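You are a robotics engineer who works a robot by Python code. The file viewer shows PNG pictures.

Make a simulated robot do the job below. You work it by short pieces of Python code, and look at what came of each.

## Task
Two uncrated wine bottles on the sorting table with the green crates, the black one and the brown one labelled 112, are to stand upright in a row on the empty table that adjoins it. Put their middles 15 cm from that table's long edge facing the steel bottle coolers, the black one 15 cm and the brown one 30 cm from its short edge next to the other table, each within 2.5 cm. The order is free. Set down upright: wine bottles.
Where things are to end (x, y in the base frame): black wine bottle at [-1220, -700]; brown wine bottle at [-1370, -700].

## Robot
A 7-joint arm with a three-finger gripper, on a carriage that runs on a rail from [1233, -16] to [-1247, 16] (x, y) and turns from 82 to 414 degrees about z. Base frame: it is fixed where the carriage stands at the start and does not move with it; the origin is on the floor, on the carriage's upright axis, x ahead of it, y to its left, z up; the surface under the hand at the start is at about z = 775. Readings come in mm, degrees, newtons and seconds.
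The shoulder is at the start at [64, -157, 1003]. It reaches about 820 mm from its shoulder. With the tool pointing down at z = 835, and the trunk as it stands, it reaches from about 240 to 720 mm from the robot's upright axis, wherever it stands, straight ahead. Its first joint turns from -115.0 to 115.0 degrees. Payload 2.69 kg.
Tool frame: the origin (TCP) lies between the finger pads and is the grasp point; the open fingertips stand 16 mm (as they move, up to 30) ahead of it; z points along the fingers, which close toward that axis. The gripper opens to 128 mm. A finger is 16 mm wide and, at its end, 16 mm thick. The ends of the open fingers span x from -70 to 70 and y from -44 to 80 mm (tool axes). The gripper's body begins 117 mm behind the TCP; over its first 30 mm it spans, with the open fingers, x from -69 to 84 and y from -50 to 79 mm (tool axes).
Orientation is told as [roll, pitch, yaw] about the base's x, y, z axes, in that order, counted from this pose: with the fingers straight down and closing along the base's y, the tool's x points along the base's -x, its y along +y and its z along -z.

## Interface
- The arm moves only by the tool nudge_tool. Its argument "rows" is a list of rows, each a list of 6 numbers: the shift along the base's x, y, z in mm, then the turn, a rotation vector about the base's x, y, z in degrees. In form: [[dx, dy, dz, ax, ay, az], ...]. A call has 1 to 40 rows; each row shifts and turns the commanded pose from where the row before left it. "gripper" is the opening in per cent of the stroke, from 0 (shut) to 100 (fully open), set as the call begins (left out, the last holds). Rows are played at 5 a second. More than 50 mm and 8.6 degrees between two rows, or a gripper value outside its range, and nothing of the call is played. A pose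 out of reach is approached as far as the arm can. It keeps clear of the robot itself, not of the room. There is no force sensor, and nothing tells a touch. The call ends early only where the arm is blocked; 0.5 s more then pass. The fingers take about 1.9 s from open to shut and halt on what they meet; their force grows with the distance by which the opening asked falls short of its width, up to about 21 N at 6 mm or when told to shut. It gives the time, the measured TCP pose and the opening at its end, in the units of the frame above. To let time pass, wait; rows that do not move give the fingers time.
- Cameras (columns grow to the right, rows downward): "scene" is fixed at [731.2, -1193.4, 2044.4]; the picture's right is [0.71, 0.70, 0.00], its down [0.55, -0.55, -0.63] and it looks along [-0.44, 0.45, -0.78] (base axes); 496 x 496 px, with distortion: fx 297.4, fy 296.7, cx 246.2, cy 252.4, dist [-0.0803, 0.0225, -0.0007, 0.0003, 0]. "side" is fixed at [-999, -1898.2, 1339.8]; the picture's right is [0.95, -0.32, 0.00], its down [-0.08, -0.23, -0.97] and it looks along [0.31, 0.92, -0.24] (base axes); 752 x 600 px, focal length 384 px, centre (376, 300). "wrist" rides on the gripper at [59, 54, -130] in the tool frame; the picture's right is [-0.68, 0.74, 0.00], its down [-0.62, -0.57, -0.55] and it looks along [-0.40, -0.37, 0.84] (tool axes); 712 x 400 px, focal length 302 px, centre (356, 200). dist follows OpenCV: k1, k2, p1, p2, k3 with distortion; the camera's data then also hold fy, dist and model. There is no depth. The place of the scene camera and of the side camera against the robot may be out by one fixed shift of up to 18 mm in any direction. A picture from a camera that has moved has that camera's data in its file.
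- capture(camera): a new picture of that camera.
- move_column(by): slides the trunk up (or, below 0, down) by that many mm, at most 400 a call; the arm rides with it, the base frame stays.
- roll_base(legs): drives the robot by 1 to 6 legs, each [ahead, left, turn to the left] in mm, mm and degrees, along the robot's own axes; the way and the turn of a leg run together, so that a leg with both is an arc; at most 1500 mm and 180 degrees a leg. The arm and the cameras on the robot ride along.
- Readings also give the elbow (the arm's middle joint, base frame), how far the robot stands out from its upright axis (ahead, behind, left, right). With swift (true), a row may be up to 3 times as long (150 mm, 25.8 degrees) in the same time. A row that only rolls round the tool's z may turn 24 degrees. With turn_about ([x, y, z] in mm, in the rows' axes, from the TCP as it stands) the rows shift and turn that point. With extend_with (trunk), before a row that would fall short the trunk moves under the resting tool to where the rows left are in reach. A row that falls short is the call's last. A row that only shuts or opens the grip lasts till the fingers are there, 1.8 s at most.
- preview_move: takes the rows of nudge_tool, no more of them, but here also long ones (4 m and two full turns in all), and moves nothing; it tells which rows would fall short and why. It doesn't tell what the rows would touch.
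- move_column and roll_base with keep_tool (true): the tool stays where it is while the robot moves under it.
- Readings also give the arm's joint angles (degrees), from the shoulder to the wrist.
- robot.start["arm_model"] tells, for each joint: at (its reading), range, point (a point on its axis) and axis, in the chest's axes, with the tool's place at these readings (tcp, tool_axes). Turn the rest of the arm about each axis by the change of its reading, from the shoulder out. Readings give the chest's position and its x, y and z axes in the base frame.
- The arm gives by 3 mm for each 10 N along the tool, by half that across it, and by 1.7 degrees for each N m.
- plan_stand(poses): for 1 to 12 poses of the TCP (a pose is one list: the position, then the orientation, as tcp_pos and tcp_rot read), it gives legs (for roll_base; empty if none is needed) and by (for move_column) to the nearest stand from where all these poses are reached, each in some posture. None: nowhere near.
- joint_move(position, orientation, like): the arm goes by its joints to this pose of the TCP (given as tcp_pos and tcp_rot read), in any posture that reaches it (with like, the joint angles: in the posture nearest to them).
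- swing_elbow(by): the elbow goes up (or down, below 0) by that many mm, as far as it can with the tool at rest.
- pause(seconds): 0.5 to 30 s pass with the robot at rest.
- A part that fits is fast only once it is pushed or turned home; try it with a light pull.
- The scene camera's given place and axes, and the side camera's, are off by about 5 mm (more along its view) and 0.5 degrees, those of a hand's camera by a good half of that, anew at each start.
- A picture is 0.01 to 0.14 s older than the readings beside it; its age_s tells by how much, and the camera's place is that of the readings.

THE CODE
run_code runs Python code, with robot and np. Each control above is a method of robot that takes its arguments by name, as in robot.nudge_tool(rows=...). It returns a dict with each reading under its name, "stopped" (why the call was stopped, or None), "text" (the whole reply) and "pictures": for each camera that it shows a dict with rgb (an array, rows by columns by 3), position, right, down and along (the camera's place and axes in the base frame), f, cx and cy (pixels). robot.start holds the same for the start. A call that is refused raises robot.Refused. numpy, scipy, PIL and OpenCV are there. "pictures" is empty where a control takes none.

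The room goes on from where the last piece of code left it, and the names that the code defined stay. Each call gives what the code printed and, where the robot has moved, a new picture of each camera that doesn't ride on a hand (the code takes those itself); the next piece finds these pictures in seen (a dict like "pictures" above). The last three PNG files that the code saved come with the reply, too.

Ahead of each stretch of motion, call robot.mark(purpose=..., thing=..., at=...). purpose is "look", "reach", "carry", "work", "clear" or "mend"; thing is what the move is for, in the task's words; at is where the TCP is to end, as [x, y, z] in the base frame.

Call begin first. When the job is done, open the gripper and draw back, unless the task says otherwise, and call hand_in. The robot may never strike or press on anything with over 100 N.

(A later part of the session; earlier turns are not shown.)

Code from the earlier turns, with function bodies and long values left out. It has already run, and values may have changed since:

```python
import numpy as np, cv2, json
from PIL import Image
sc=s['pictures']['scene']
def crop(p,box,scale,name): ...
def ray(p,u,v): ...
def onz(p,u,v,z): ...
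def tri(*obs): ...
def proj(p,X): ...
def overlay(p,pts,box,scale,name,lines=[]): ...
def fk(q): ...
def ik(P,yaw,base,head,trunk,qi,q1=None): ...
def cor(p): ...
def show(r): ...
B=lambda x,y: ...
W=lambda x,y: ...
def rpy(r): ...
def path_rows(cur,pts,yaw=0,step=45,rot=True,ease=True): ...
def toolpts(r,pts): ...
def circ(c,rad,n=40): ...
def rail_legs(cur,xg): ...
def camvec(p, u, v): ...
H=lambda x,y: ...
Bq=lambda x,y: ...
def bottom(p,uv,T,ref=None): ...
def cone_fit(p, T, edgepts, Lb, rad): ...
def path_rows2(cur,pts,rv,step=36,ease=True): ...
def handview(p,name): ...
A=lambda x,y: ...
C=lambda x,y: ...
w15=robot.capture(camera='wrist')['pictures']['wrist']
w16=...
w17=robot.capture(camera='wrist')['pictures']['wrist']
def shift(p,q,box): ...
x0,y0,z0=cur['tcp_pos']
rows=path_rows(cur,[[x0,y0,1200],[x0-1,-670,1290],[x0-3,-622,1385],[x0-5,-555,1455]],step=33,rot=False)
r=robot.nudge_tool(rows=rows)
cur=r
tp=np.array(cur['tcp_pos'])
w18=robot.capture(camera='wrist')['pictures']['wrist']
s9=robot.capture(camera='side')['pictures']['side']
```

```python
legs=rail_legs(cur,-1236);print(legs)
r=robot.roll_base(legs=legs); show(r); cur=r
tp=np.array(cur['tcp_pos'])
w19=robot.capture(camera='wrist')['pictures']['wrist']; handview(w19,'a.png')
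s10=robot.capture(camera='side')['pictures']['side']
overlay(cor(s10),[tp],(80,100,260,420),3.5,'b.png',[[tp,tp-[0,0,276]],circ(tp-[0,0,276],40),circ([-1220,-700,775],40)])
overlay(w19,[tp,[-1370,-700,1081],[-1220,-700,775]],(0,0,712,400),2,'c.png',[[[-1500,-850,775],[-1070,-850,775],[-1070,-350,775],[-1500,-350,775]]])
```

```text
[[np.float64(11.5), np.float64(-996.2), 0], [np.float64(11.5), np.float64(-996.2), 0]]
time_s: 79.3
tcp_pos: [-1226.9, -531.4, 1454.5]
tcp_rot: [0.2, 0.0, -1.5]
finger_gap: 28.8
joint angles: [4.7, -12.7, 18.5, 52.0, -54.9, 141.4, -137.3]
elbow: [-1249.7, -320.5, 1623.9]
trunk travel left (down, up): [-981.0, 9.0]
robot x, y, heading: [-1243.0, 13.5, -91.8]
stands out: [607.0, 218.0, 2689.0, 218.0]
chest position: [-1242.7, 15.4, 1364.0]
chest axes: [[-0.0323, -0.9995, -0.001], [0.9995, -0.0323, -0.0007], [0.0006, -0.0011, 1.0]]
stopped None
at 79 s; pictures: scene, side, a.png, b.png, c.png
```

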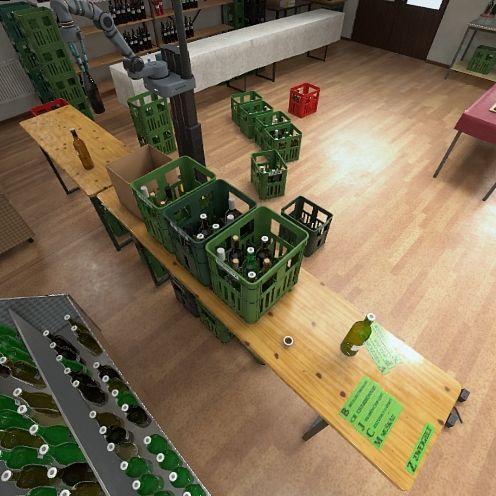

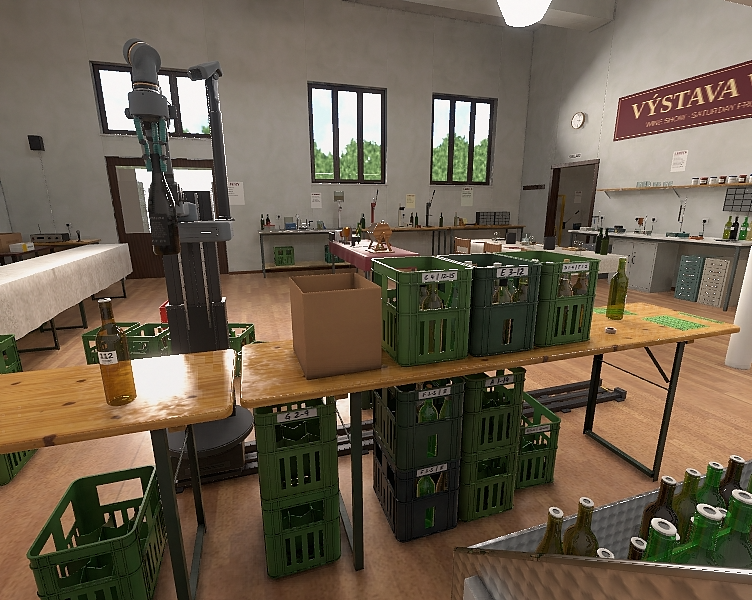

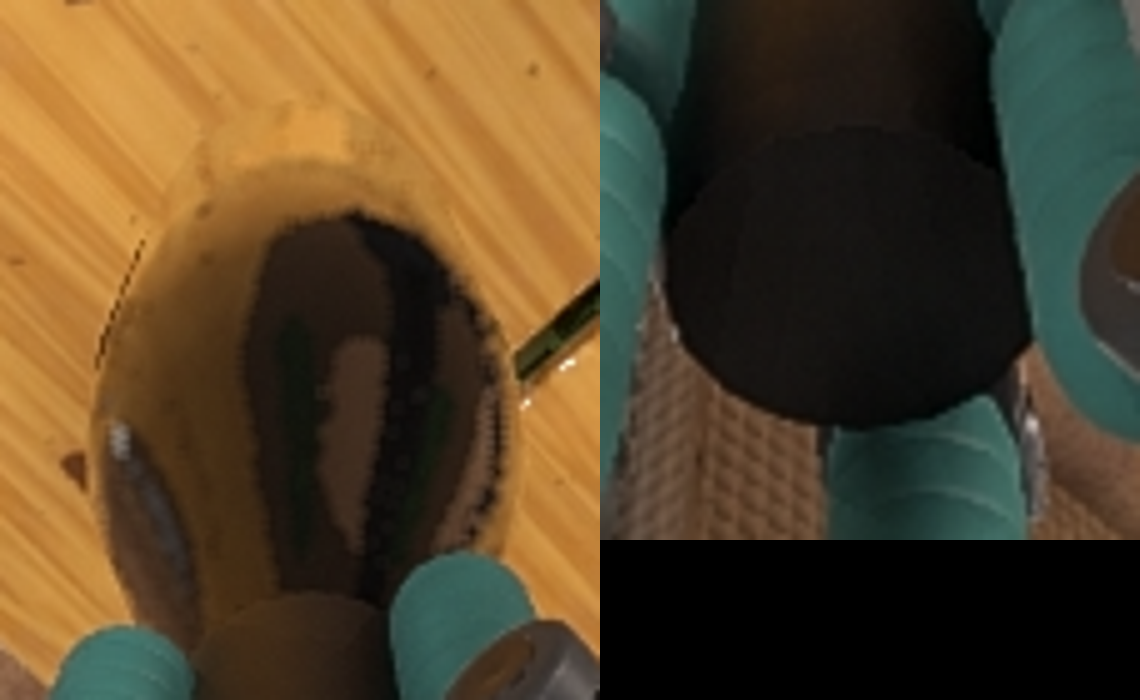

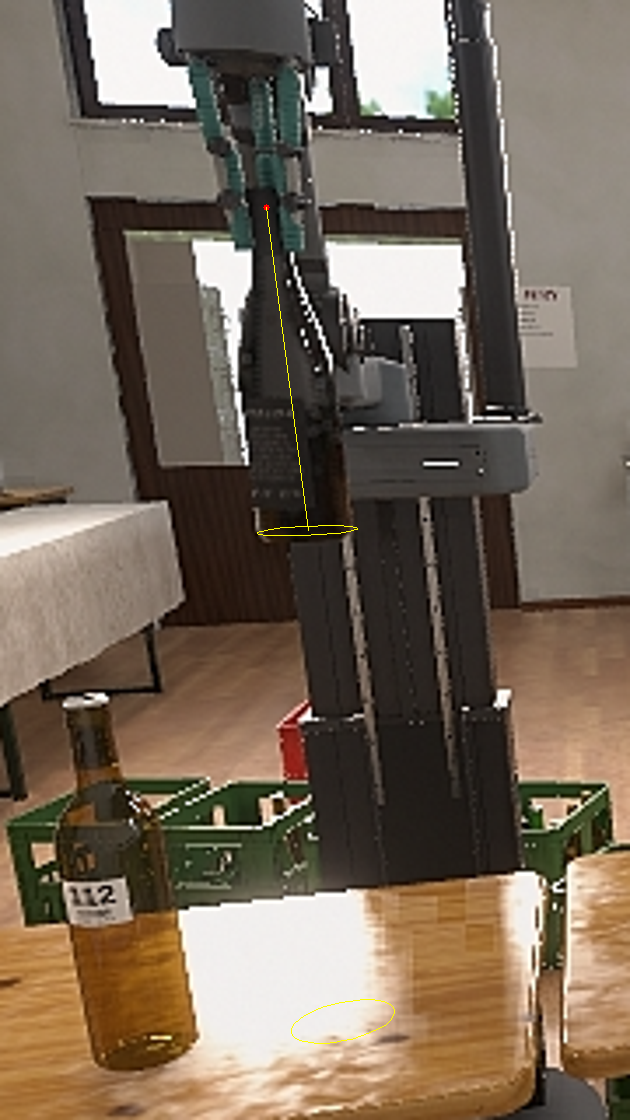

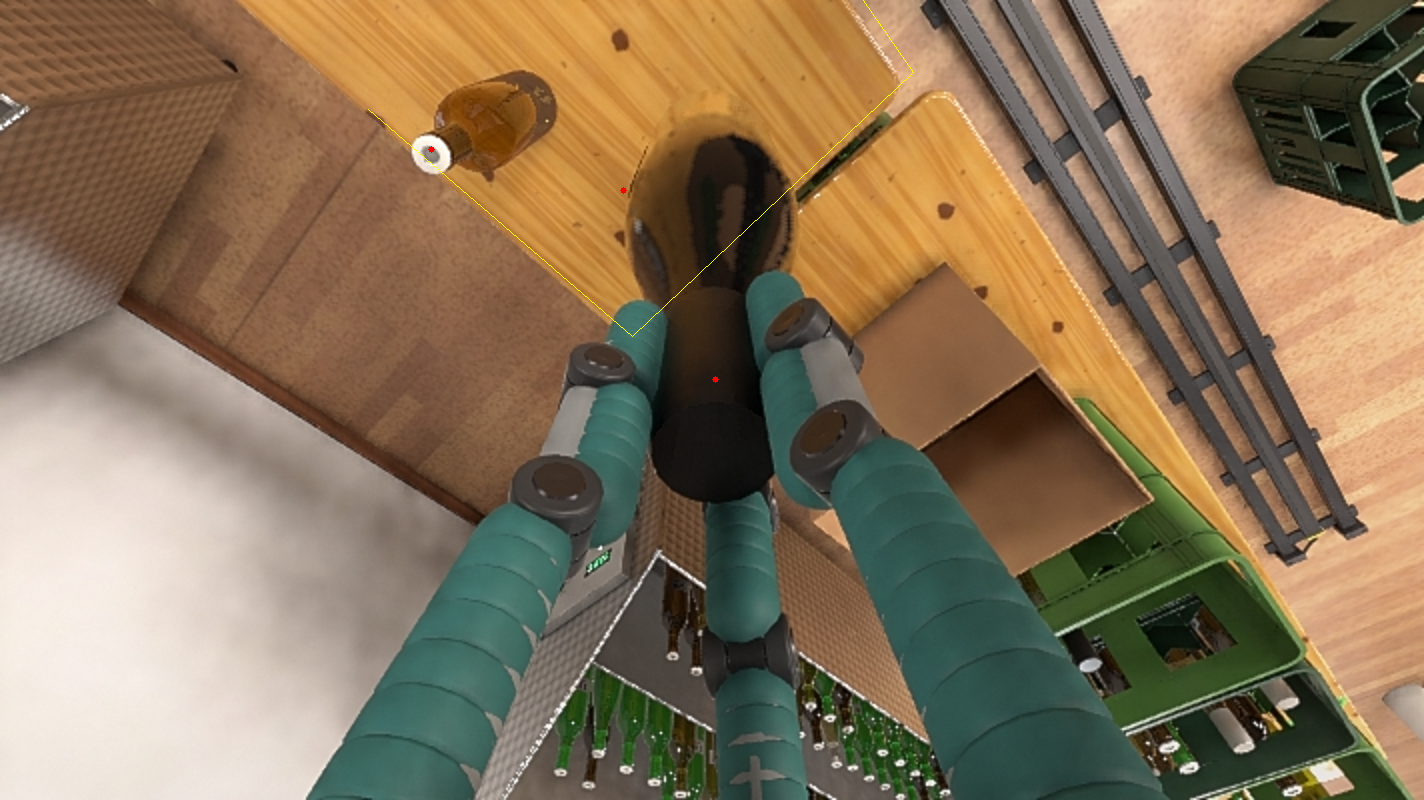

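```python
robot.mark(purpose='carry',thing='black wine bottle',at=[-1221,-699,1050])
rows=path_rows(cur,[[-1224,-618,1355],[-1222,-678,1235],[-1221,-699,1150],[-1221,-699,1064]],step=36,rot=False)
rows+= [[0,0,-7,0,0,0],[0,0,-5,0,0,0],[0,0,-3.5,0,0,0]]
pv=robot.preview_move(rows=rows)['text'];print(pv,[round(np.linalg.norm(a[:3])) for a in rows])
if pv.startswith('every'):
    r=robot.nudge_tool(rows=rows); show(r); cur=r
    tp=np.array(cur['tcp_pos'])
    w20=robot.capture(camera='wrist')['pictures']['wrist']; handview(w20,'a.png')
    s11=robot.capture(camera='side')['pictures']['side']
    overlay(cor(s11),[tp],(80,260,240,430),5.5,'b.png',[[[-1220,-700,775],[-1220,-700,1076]],circ([-1220,-700,775],40)])
    overlay(w20,[tp,[-1220,-700,775]],(0,0,712,400),2,'c.png',[circ([-1220,-700,1076],14.9),circ([-1220,-700,783],39),[[-1400,-850,775],[-1070,-850,775],[-1070,-450,775]]])
```

```text
every row is in reach [12, 25, 33, 33, 33, 33, 33, 33, 33, 33, 33, 33, 33, 25, 12, 7, 5, 4]
time_s: 83.2
tcp_pos: [-1221.8, -698.0, 1052.3]
tcp_rot: [0.0, -0.2, -1.6]
finger_gap: 28.8
joint angles: [6.1, -13.1, 70.9, 50.6, -18.7, 68.7, -102.3]
elbow: [-1240.4, -481.7, 1424.4]
joints allow a turn about the tool's z of: [290.0, -70.0]
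trunk travel left (down, up): [-981.0, 9.0]
robot x, y, heading: [-1243.1, 13.6, -91.8]
stands out: [763.0, 219.0, 2689.0, 219.0]
chest position: [-1244.3, 16.9, 1364.9]
chest axes: [[-0.0324, -0.9995, -0.0002], [0.9995, -0.0324, 0.0001], [-0.0001, -0.0002, 1.0]]
stopped None
at 83 s; pictures: scene, side, a.png, b.png, c.png
```

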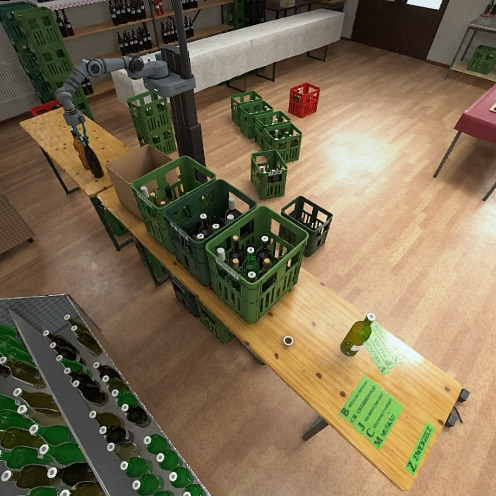

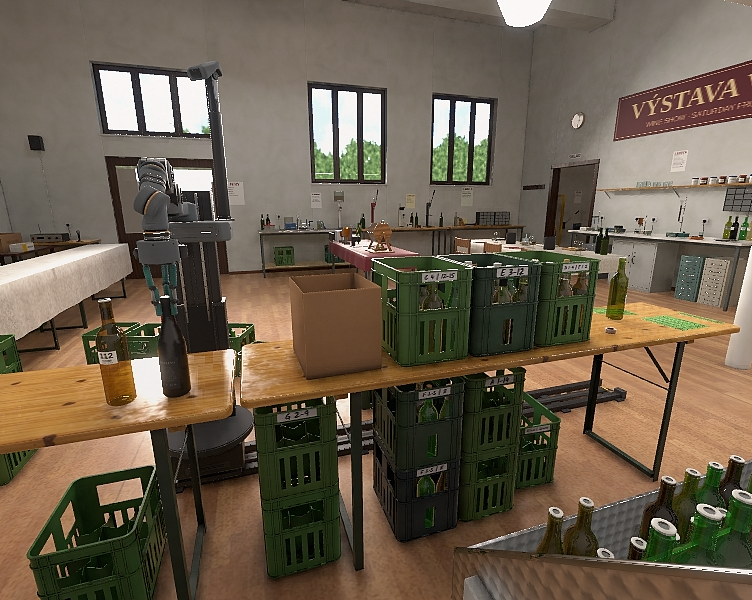

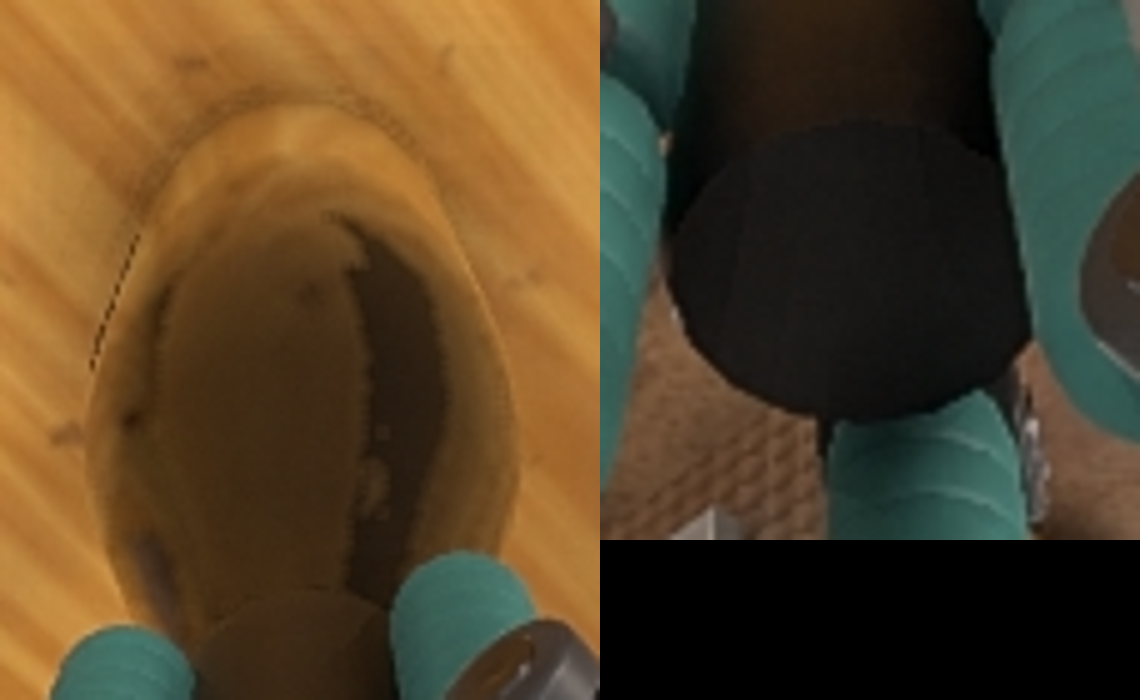

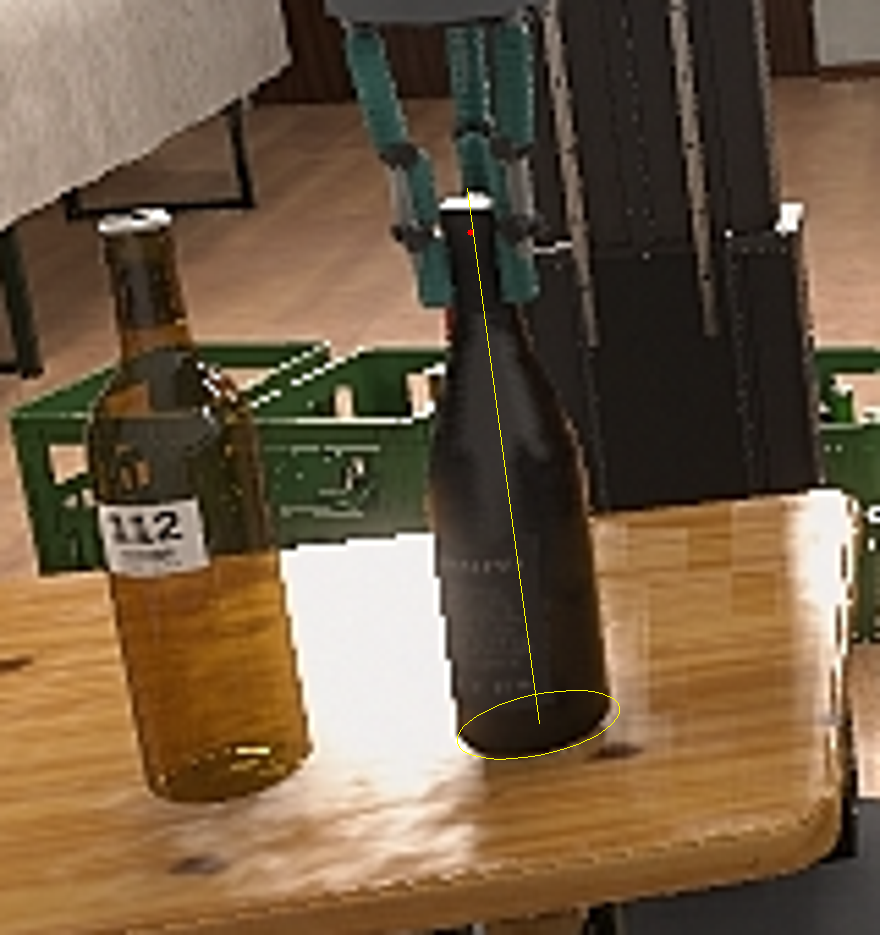

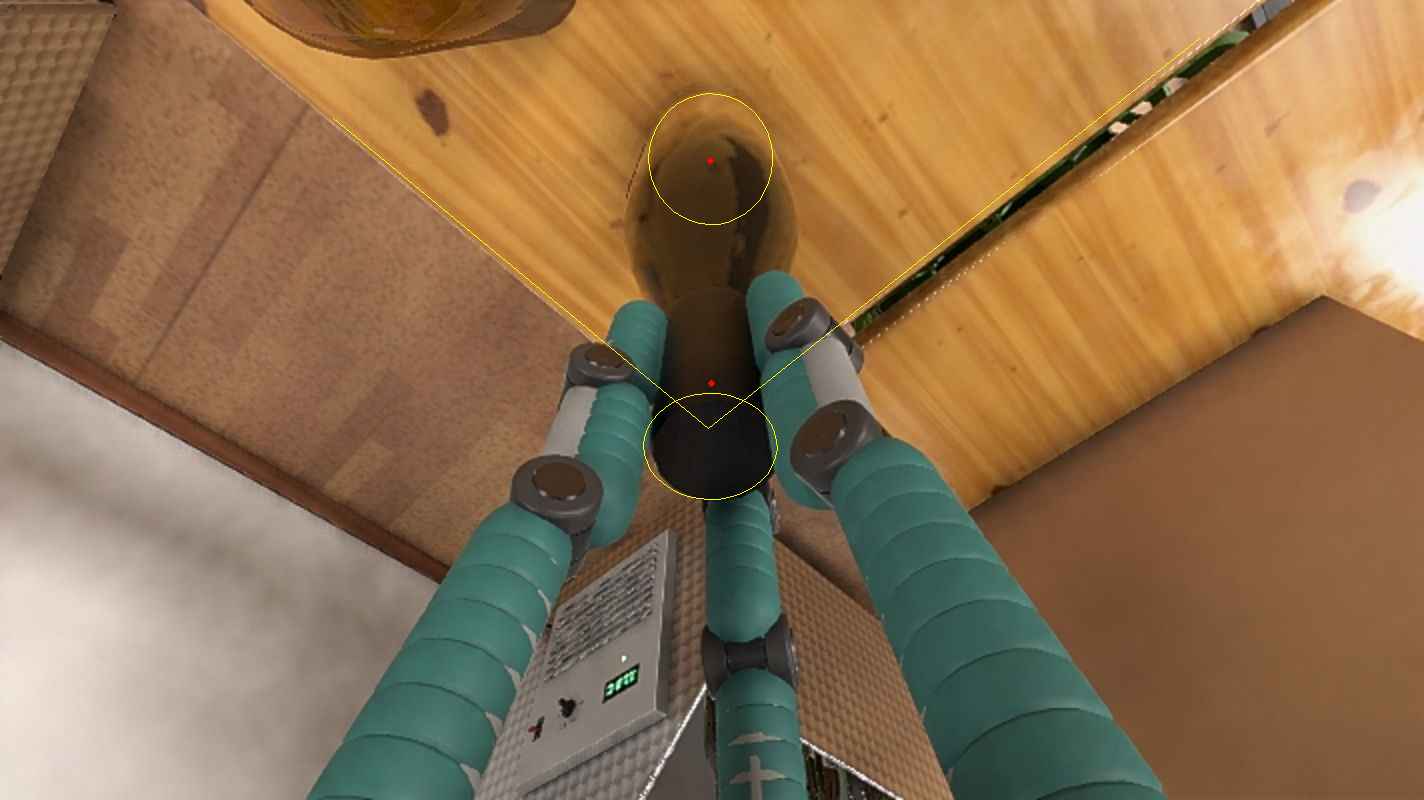

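```python
x0,y0,z0=cur['tcp_pos']
rows=path_rows(cur,[[x0,y0,1130],[x0,y0+20,1175],[x0,y0+80,1225],[x0,-570,1245]],step=38,rot=False)
pv=robot.preview_move(rows=rows)['text'];print(pv)
if pv.startswith('every'):
    robot.mark(purpose='clear',thing='black wine bottle',at=[x0,-570,1245])
    r=robot.nudge_tool(rows=[[0,0,0,0,0,0]],gripper=60); show(r)
    r=robot.nudge_tool(rows=rows,gripper=100); show(r); cur=r
    w21=robot.capture(camera='wrist')['pictures']['wrist']
    s12=robot.capture(camera='side')['pictures']['side']
    c12=robot.capture(camera='scene')['pictures']['scene']
    overlay(w21,[[-1220,-700,1076],[-1370,-700,1081]],(0,0,712,400),2,'a.png',[circ([-1220,-700,783],39),circ([-1370,-700,783],36.5),[[-1450,-850,775],[-1070,-850,775],[-1070,-450,775]]])
    overlay(cor(s12),[[-1220,-700,1076],[-1370,-700,1081]],(70,230,260,430),5,'b.png',[circ([-1220,-700,775],40),circ([-1370,-700,775],37)])
    Image.fromarray(np.hstack([cv2.resize(p['rgb'][140:496,90:470],None,fx=2,fy=2,interpolation=cv2.INTER_CUBIC) for p in (sc,c12)])).save('c.png')
```

```text
every row is in reach
time_s: 84.8
tcp_pos: [-1222.9, -696.8, 1049.6]
tcp_rot: [0.1, -0.3, -1.6]
finger_gap: 77.2
joint angles: [6.0, -12.9, 71.6, 49.9, -18.5, 68.8, -102.5]
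elbow: [-1243.2, -483.6, 1418.9]
joints allow a turn about the tool's z of: [290.0, -70.0]
trunk travel left (down, up): [-981.0, 9.0]
robot x, y, heading: [-1243.1, 13.6, -91.8]
stands out: [763.0, 218.0, 2689.0, 218.0]
chest position: [-1244.0, 17.1, 1364.8]
chest axes: [[-0.0324, -0.9995, -0.0001], [0.9995, -0.0324, -0.0001], [0.0001, -0.0001, 1.0]]
stopped None
time_s: 87.1
tcp_pos: [-1222.7, -571.5, 1242.9]
tcp_rot: [0.2, 0.0, -1.6]
finger_gap: 127.8
joint angles: [12.7, -24.0, 26.7, 92.2, -20.0, 71.9, -98.9]
elbow: [-1258.8, -351.3, 1606.6]
joints allow a turn about the tool's z of: [290.0, -70.0]
trunk travel left (down, up): [-981.0, 9.0]
robot x, y, heading: [-1243.1, 13.6, -91.8]
stands out: [638.0, 218.0, 2689.0, 218.0]
chest position: [-1244.1, 17.2, 1364.8]
chest axes: [[-0.0324, -0.9995, 0.0], [0.9995, -0.0324, 0.0], [0.0, 0.0, 1.0]]
stopped None
at 87 s; pictures: scene, side, a.png, b.png, c.png
```

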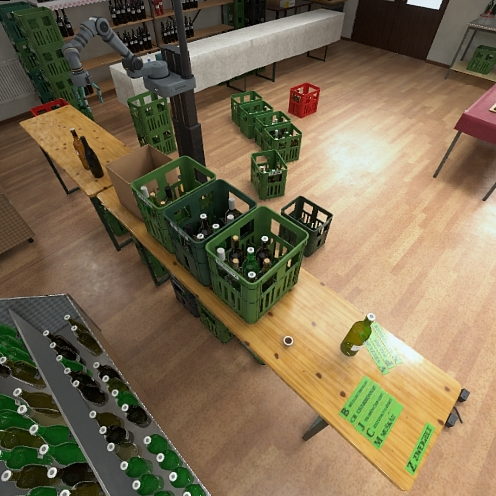

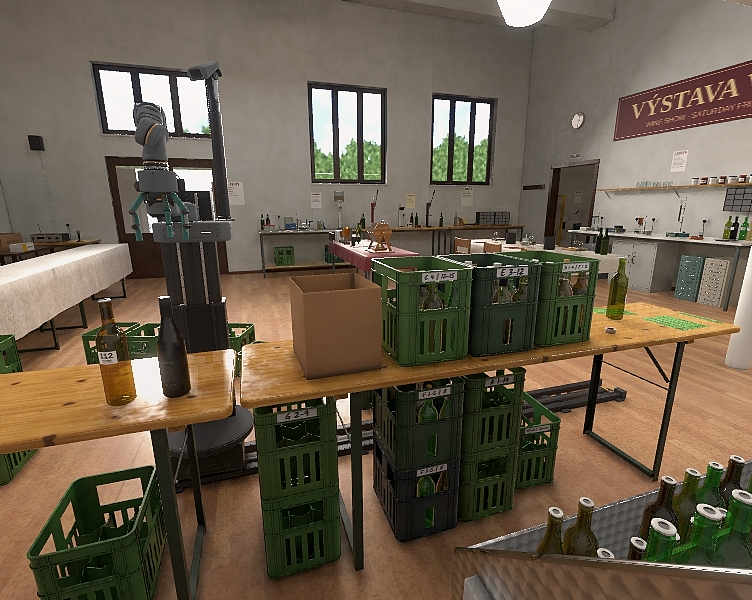

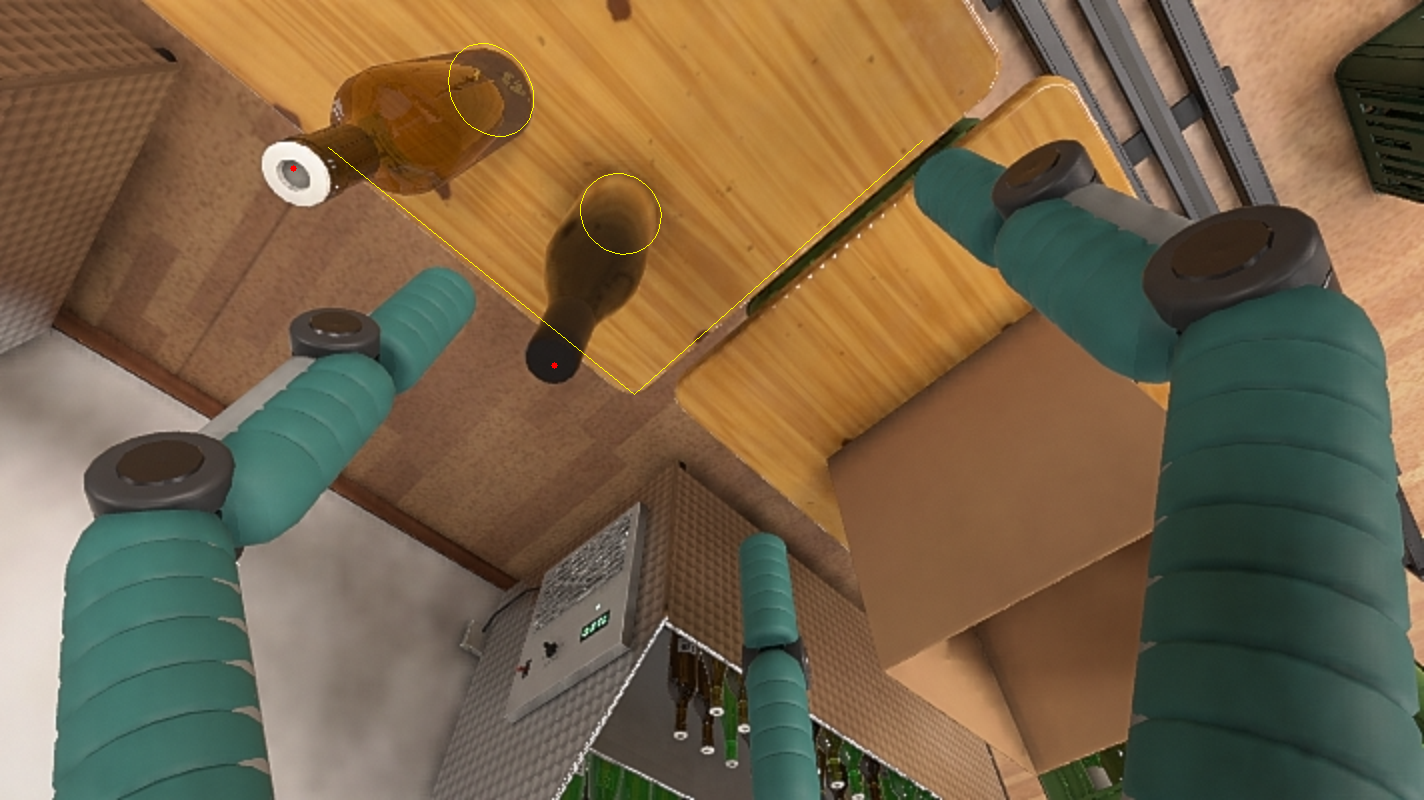

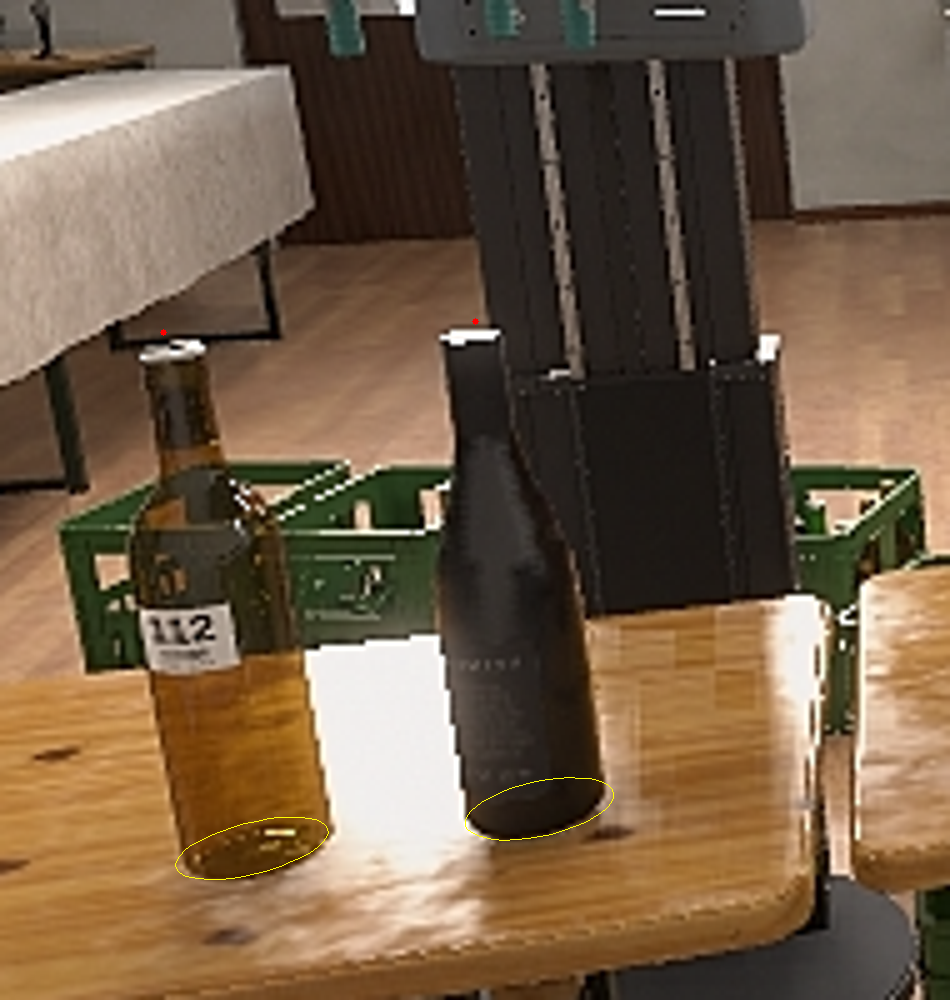

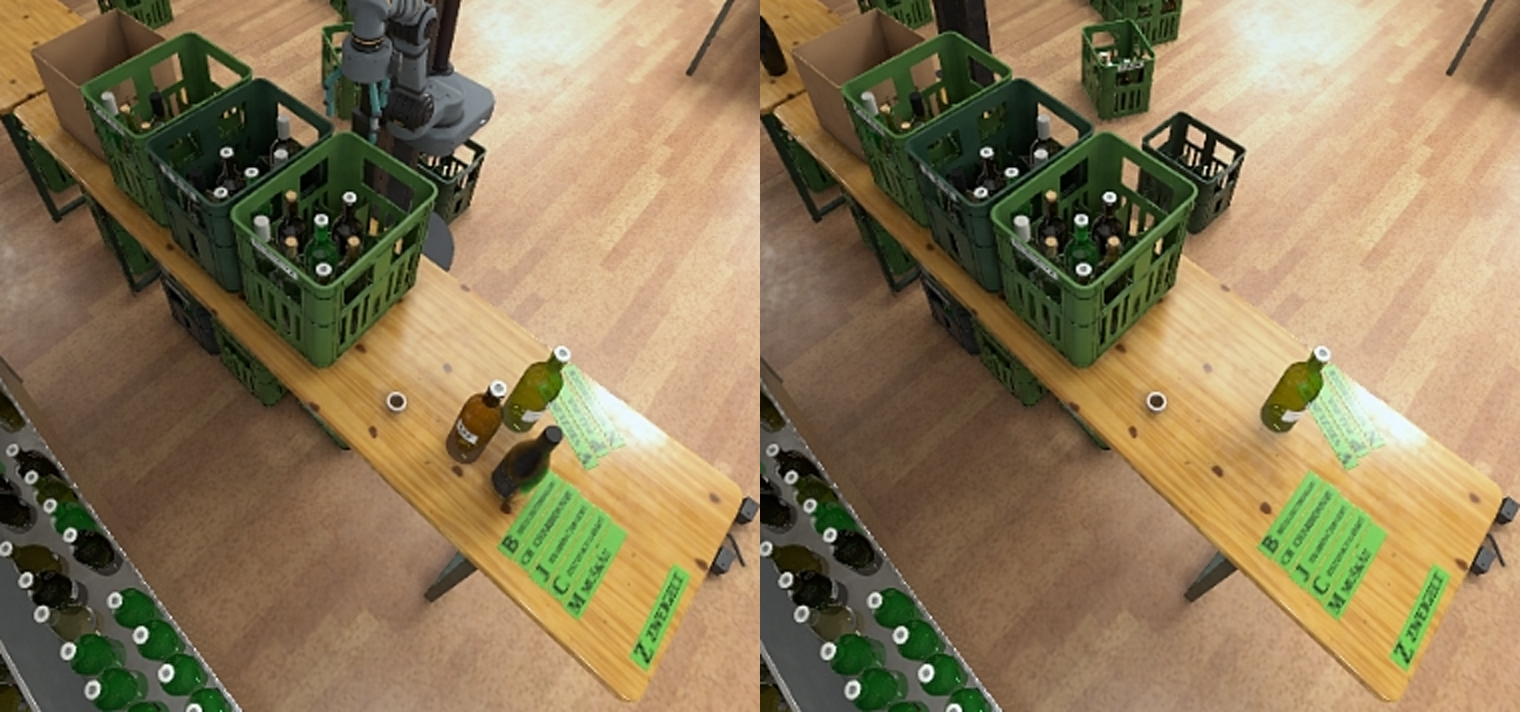

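```python
br=onz(w21,*W(296,173),1081); bl=onz(w21,*W(553,360),1076)
long_=[onz(w21,*W(*q),775) for q in [(148,3),(300,126),(500,292),(600,376)]]
short=[onz(w21,*W(*q),775) for q in [(955,120),(850,210),(750,300)]]
ye=np.mean([p[1] for p in long_]); xe=np.mean([p[0] for p in short])
print('brown',br.round(),'black',bl.round(),'edges',round(xe),round(ye))
print('from long edge',round(bl[1]-ye),round(br[1]-ye),'from short edge',round(xe-bl[0]),round(xe-br[0]))
```

```text
brown [-1368.  -701.  1081.] black [-1222.  -698.  1076.] edges -1064 -855
from long edge 157 153 from short edge 158 304
at 87 s; pictures: none, as the robot has not moved
```

Request:
hand_in()

```text
Handed in.
```

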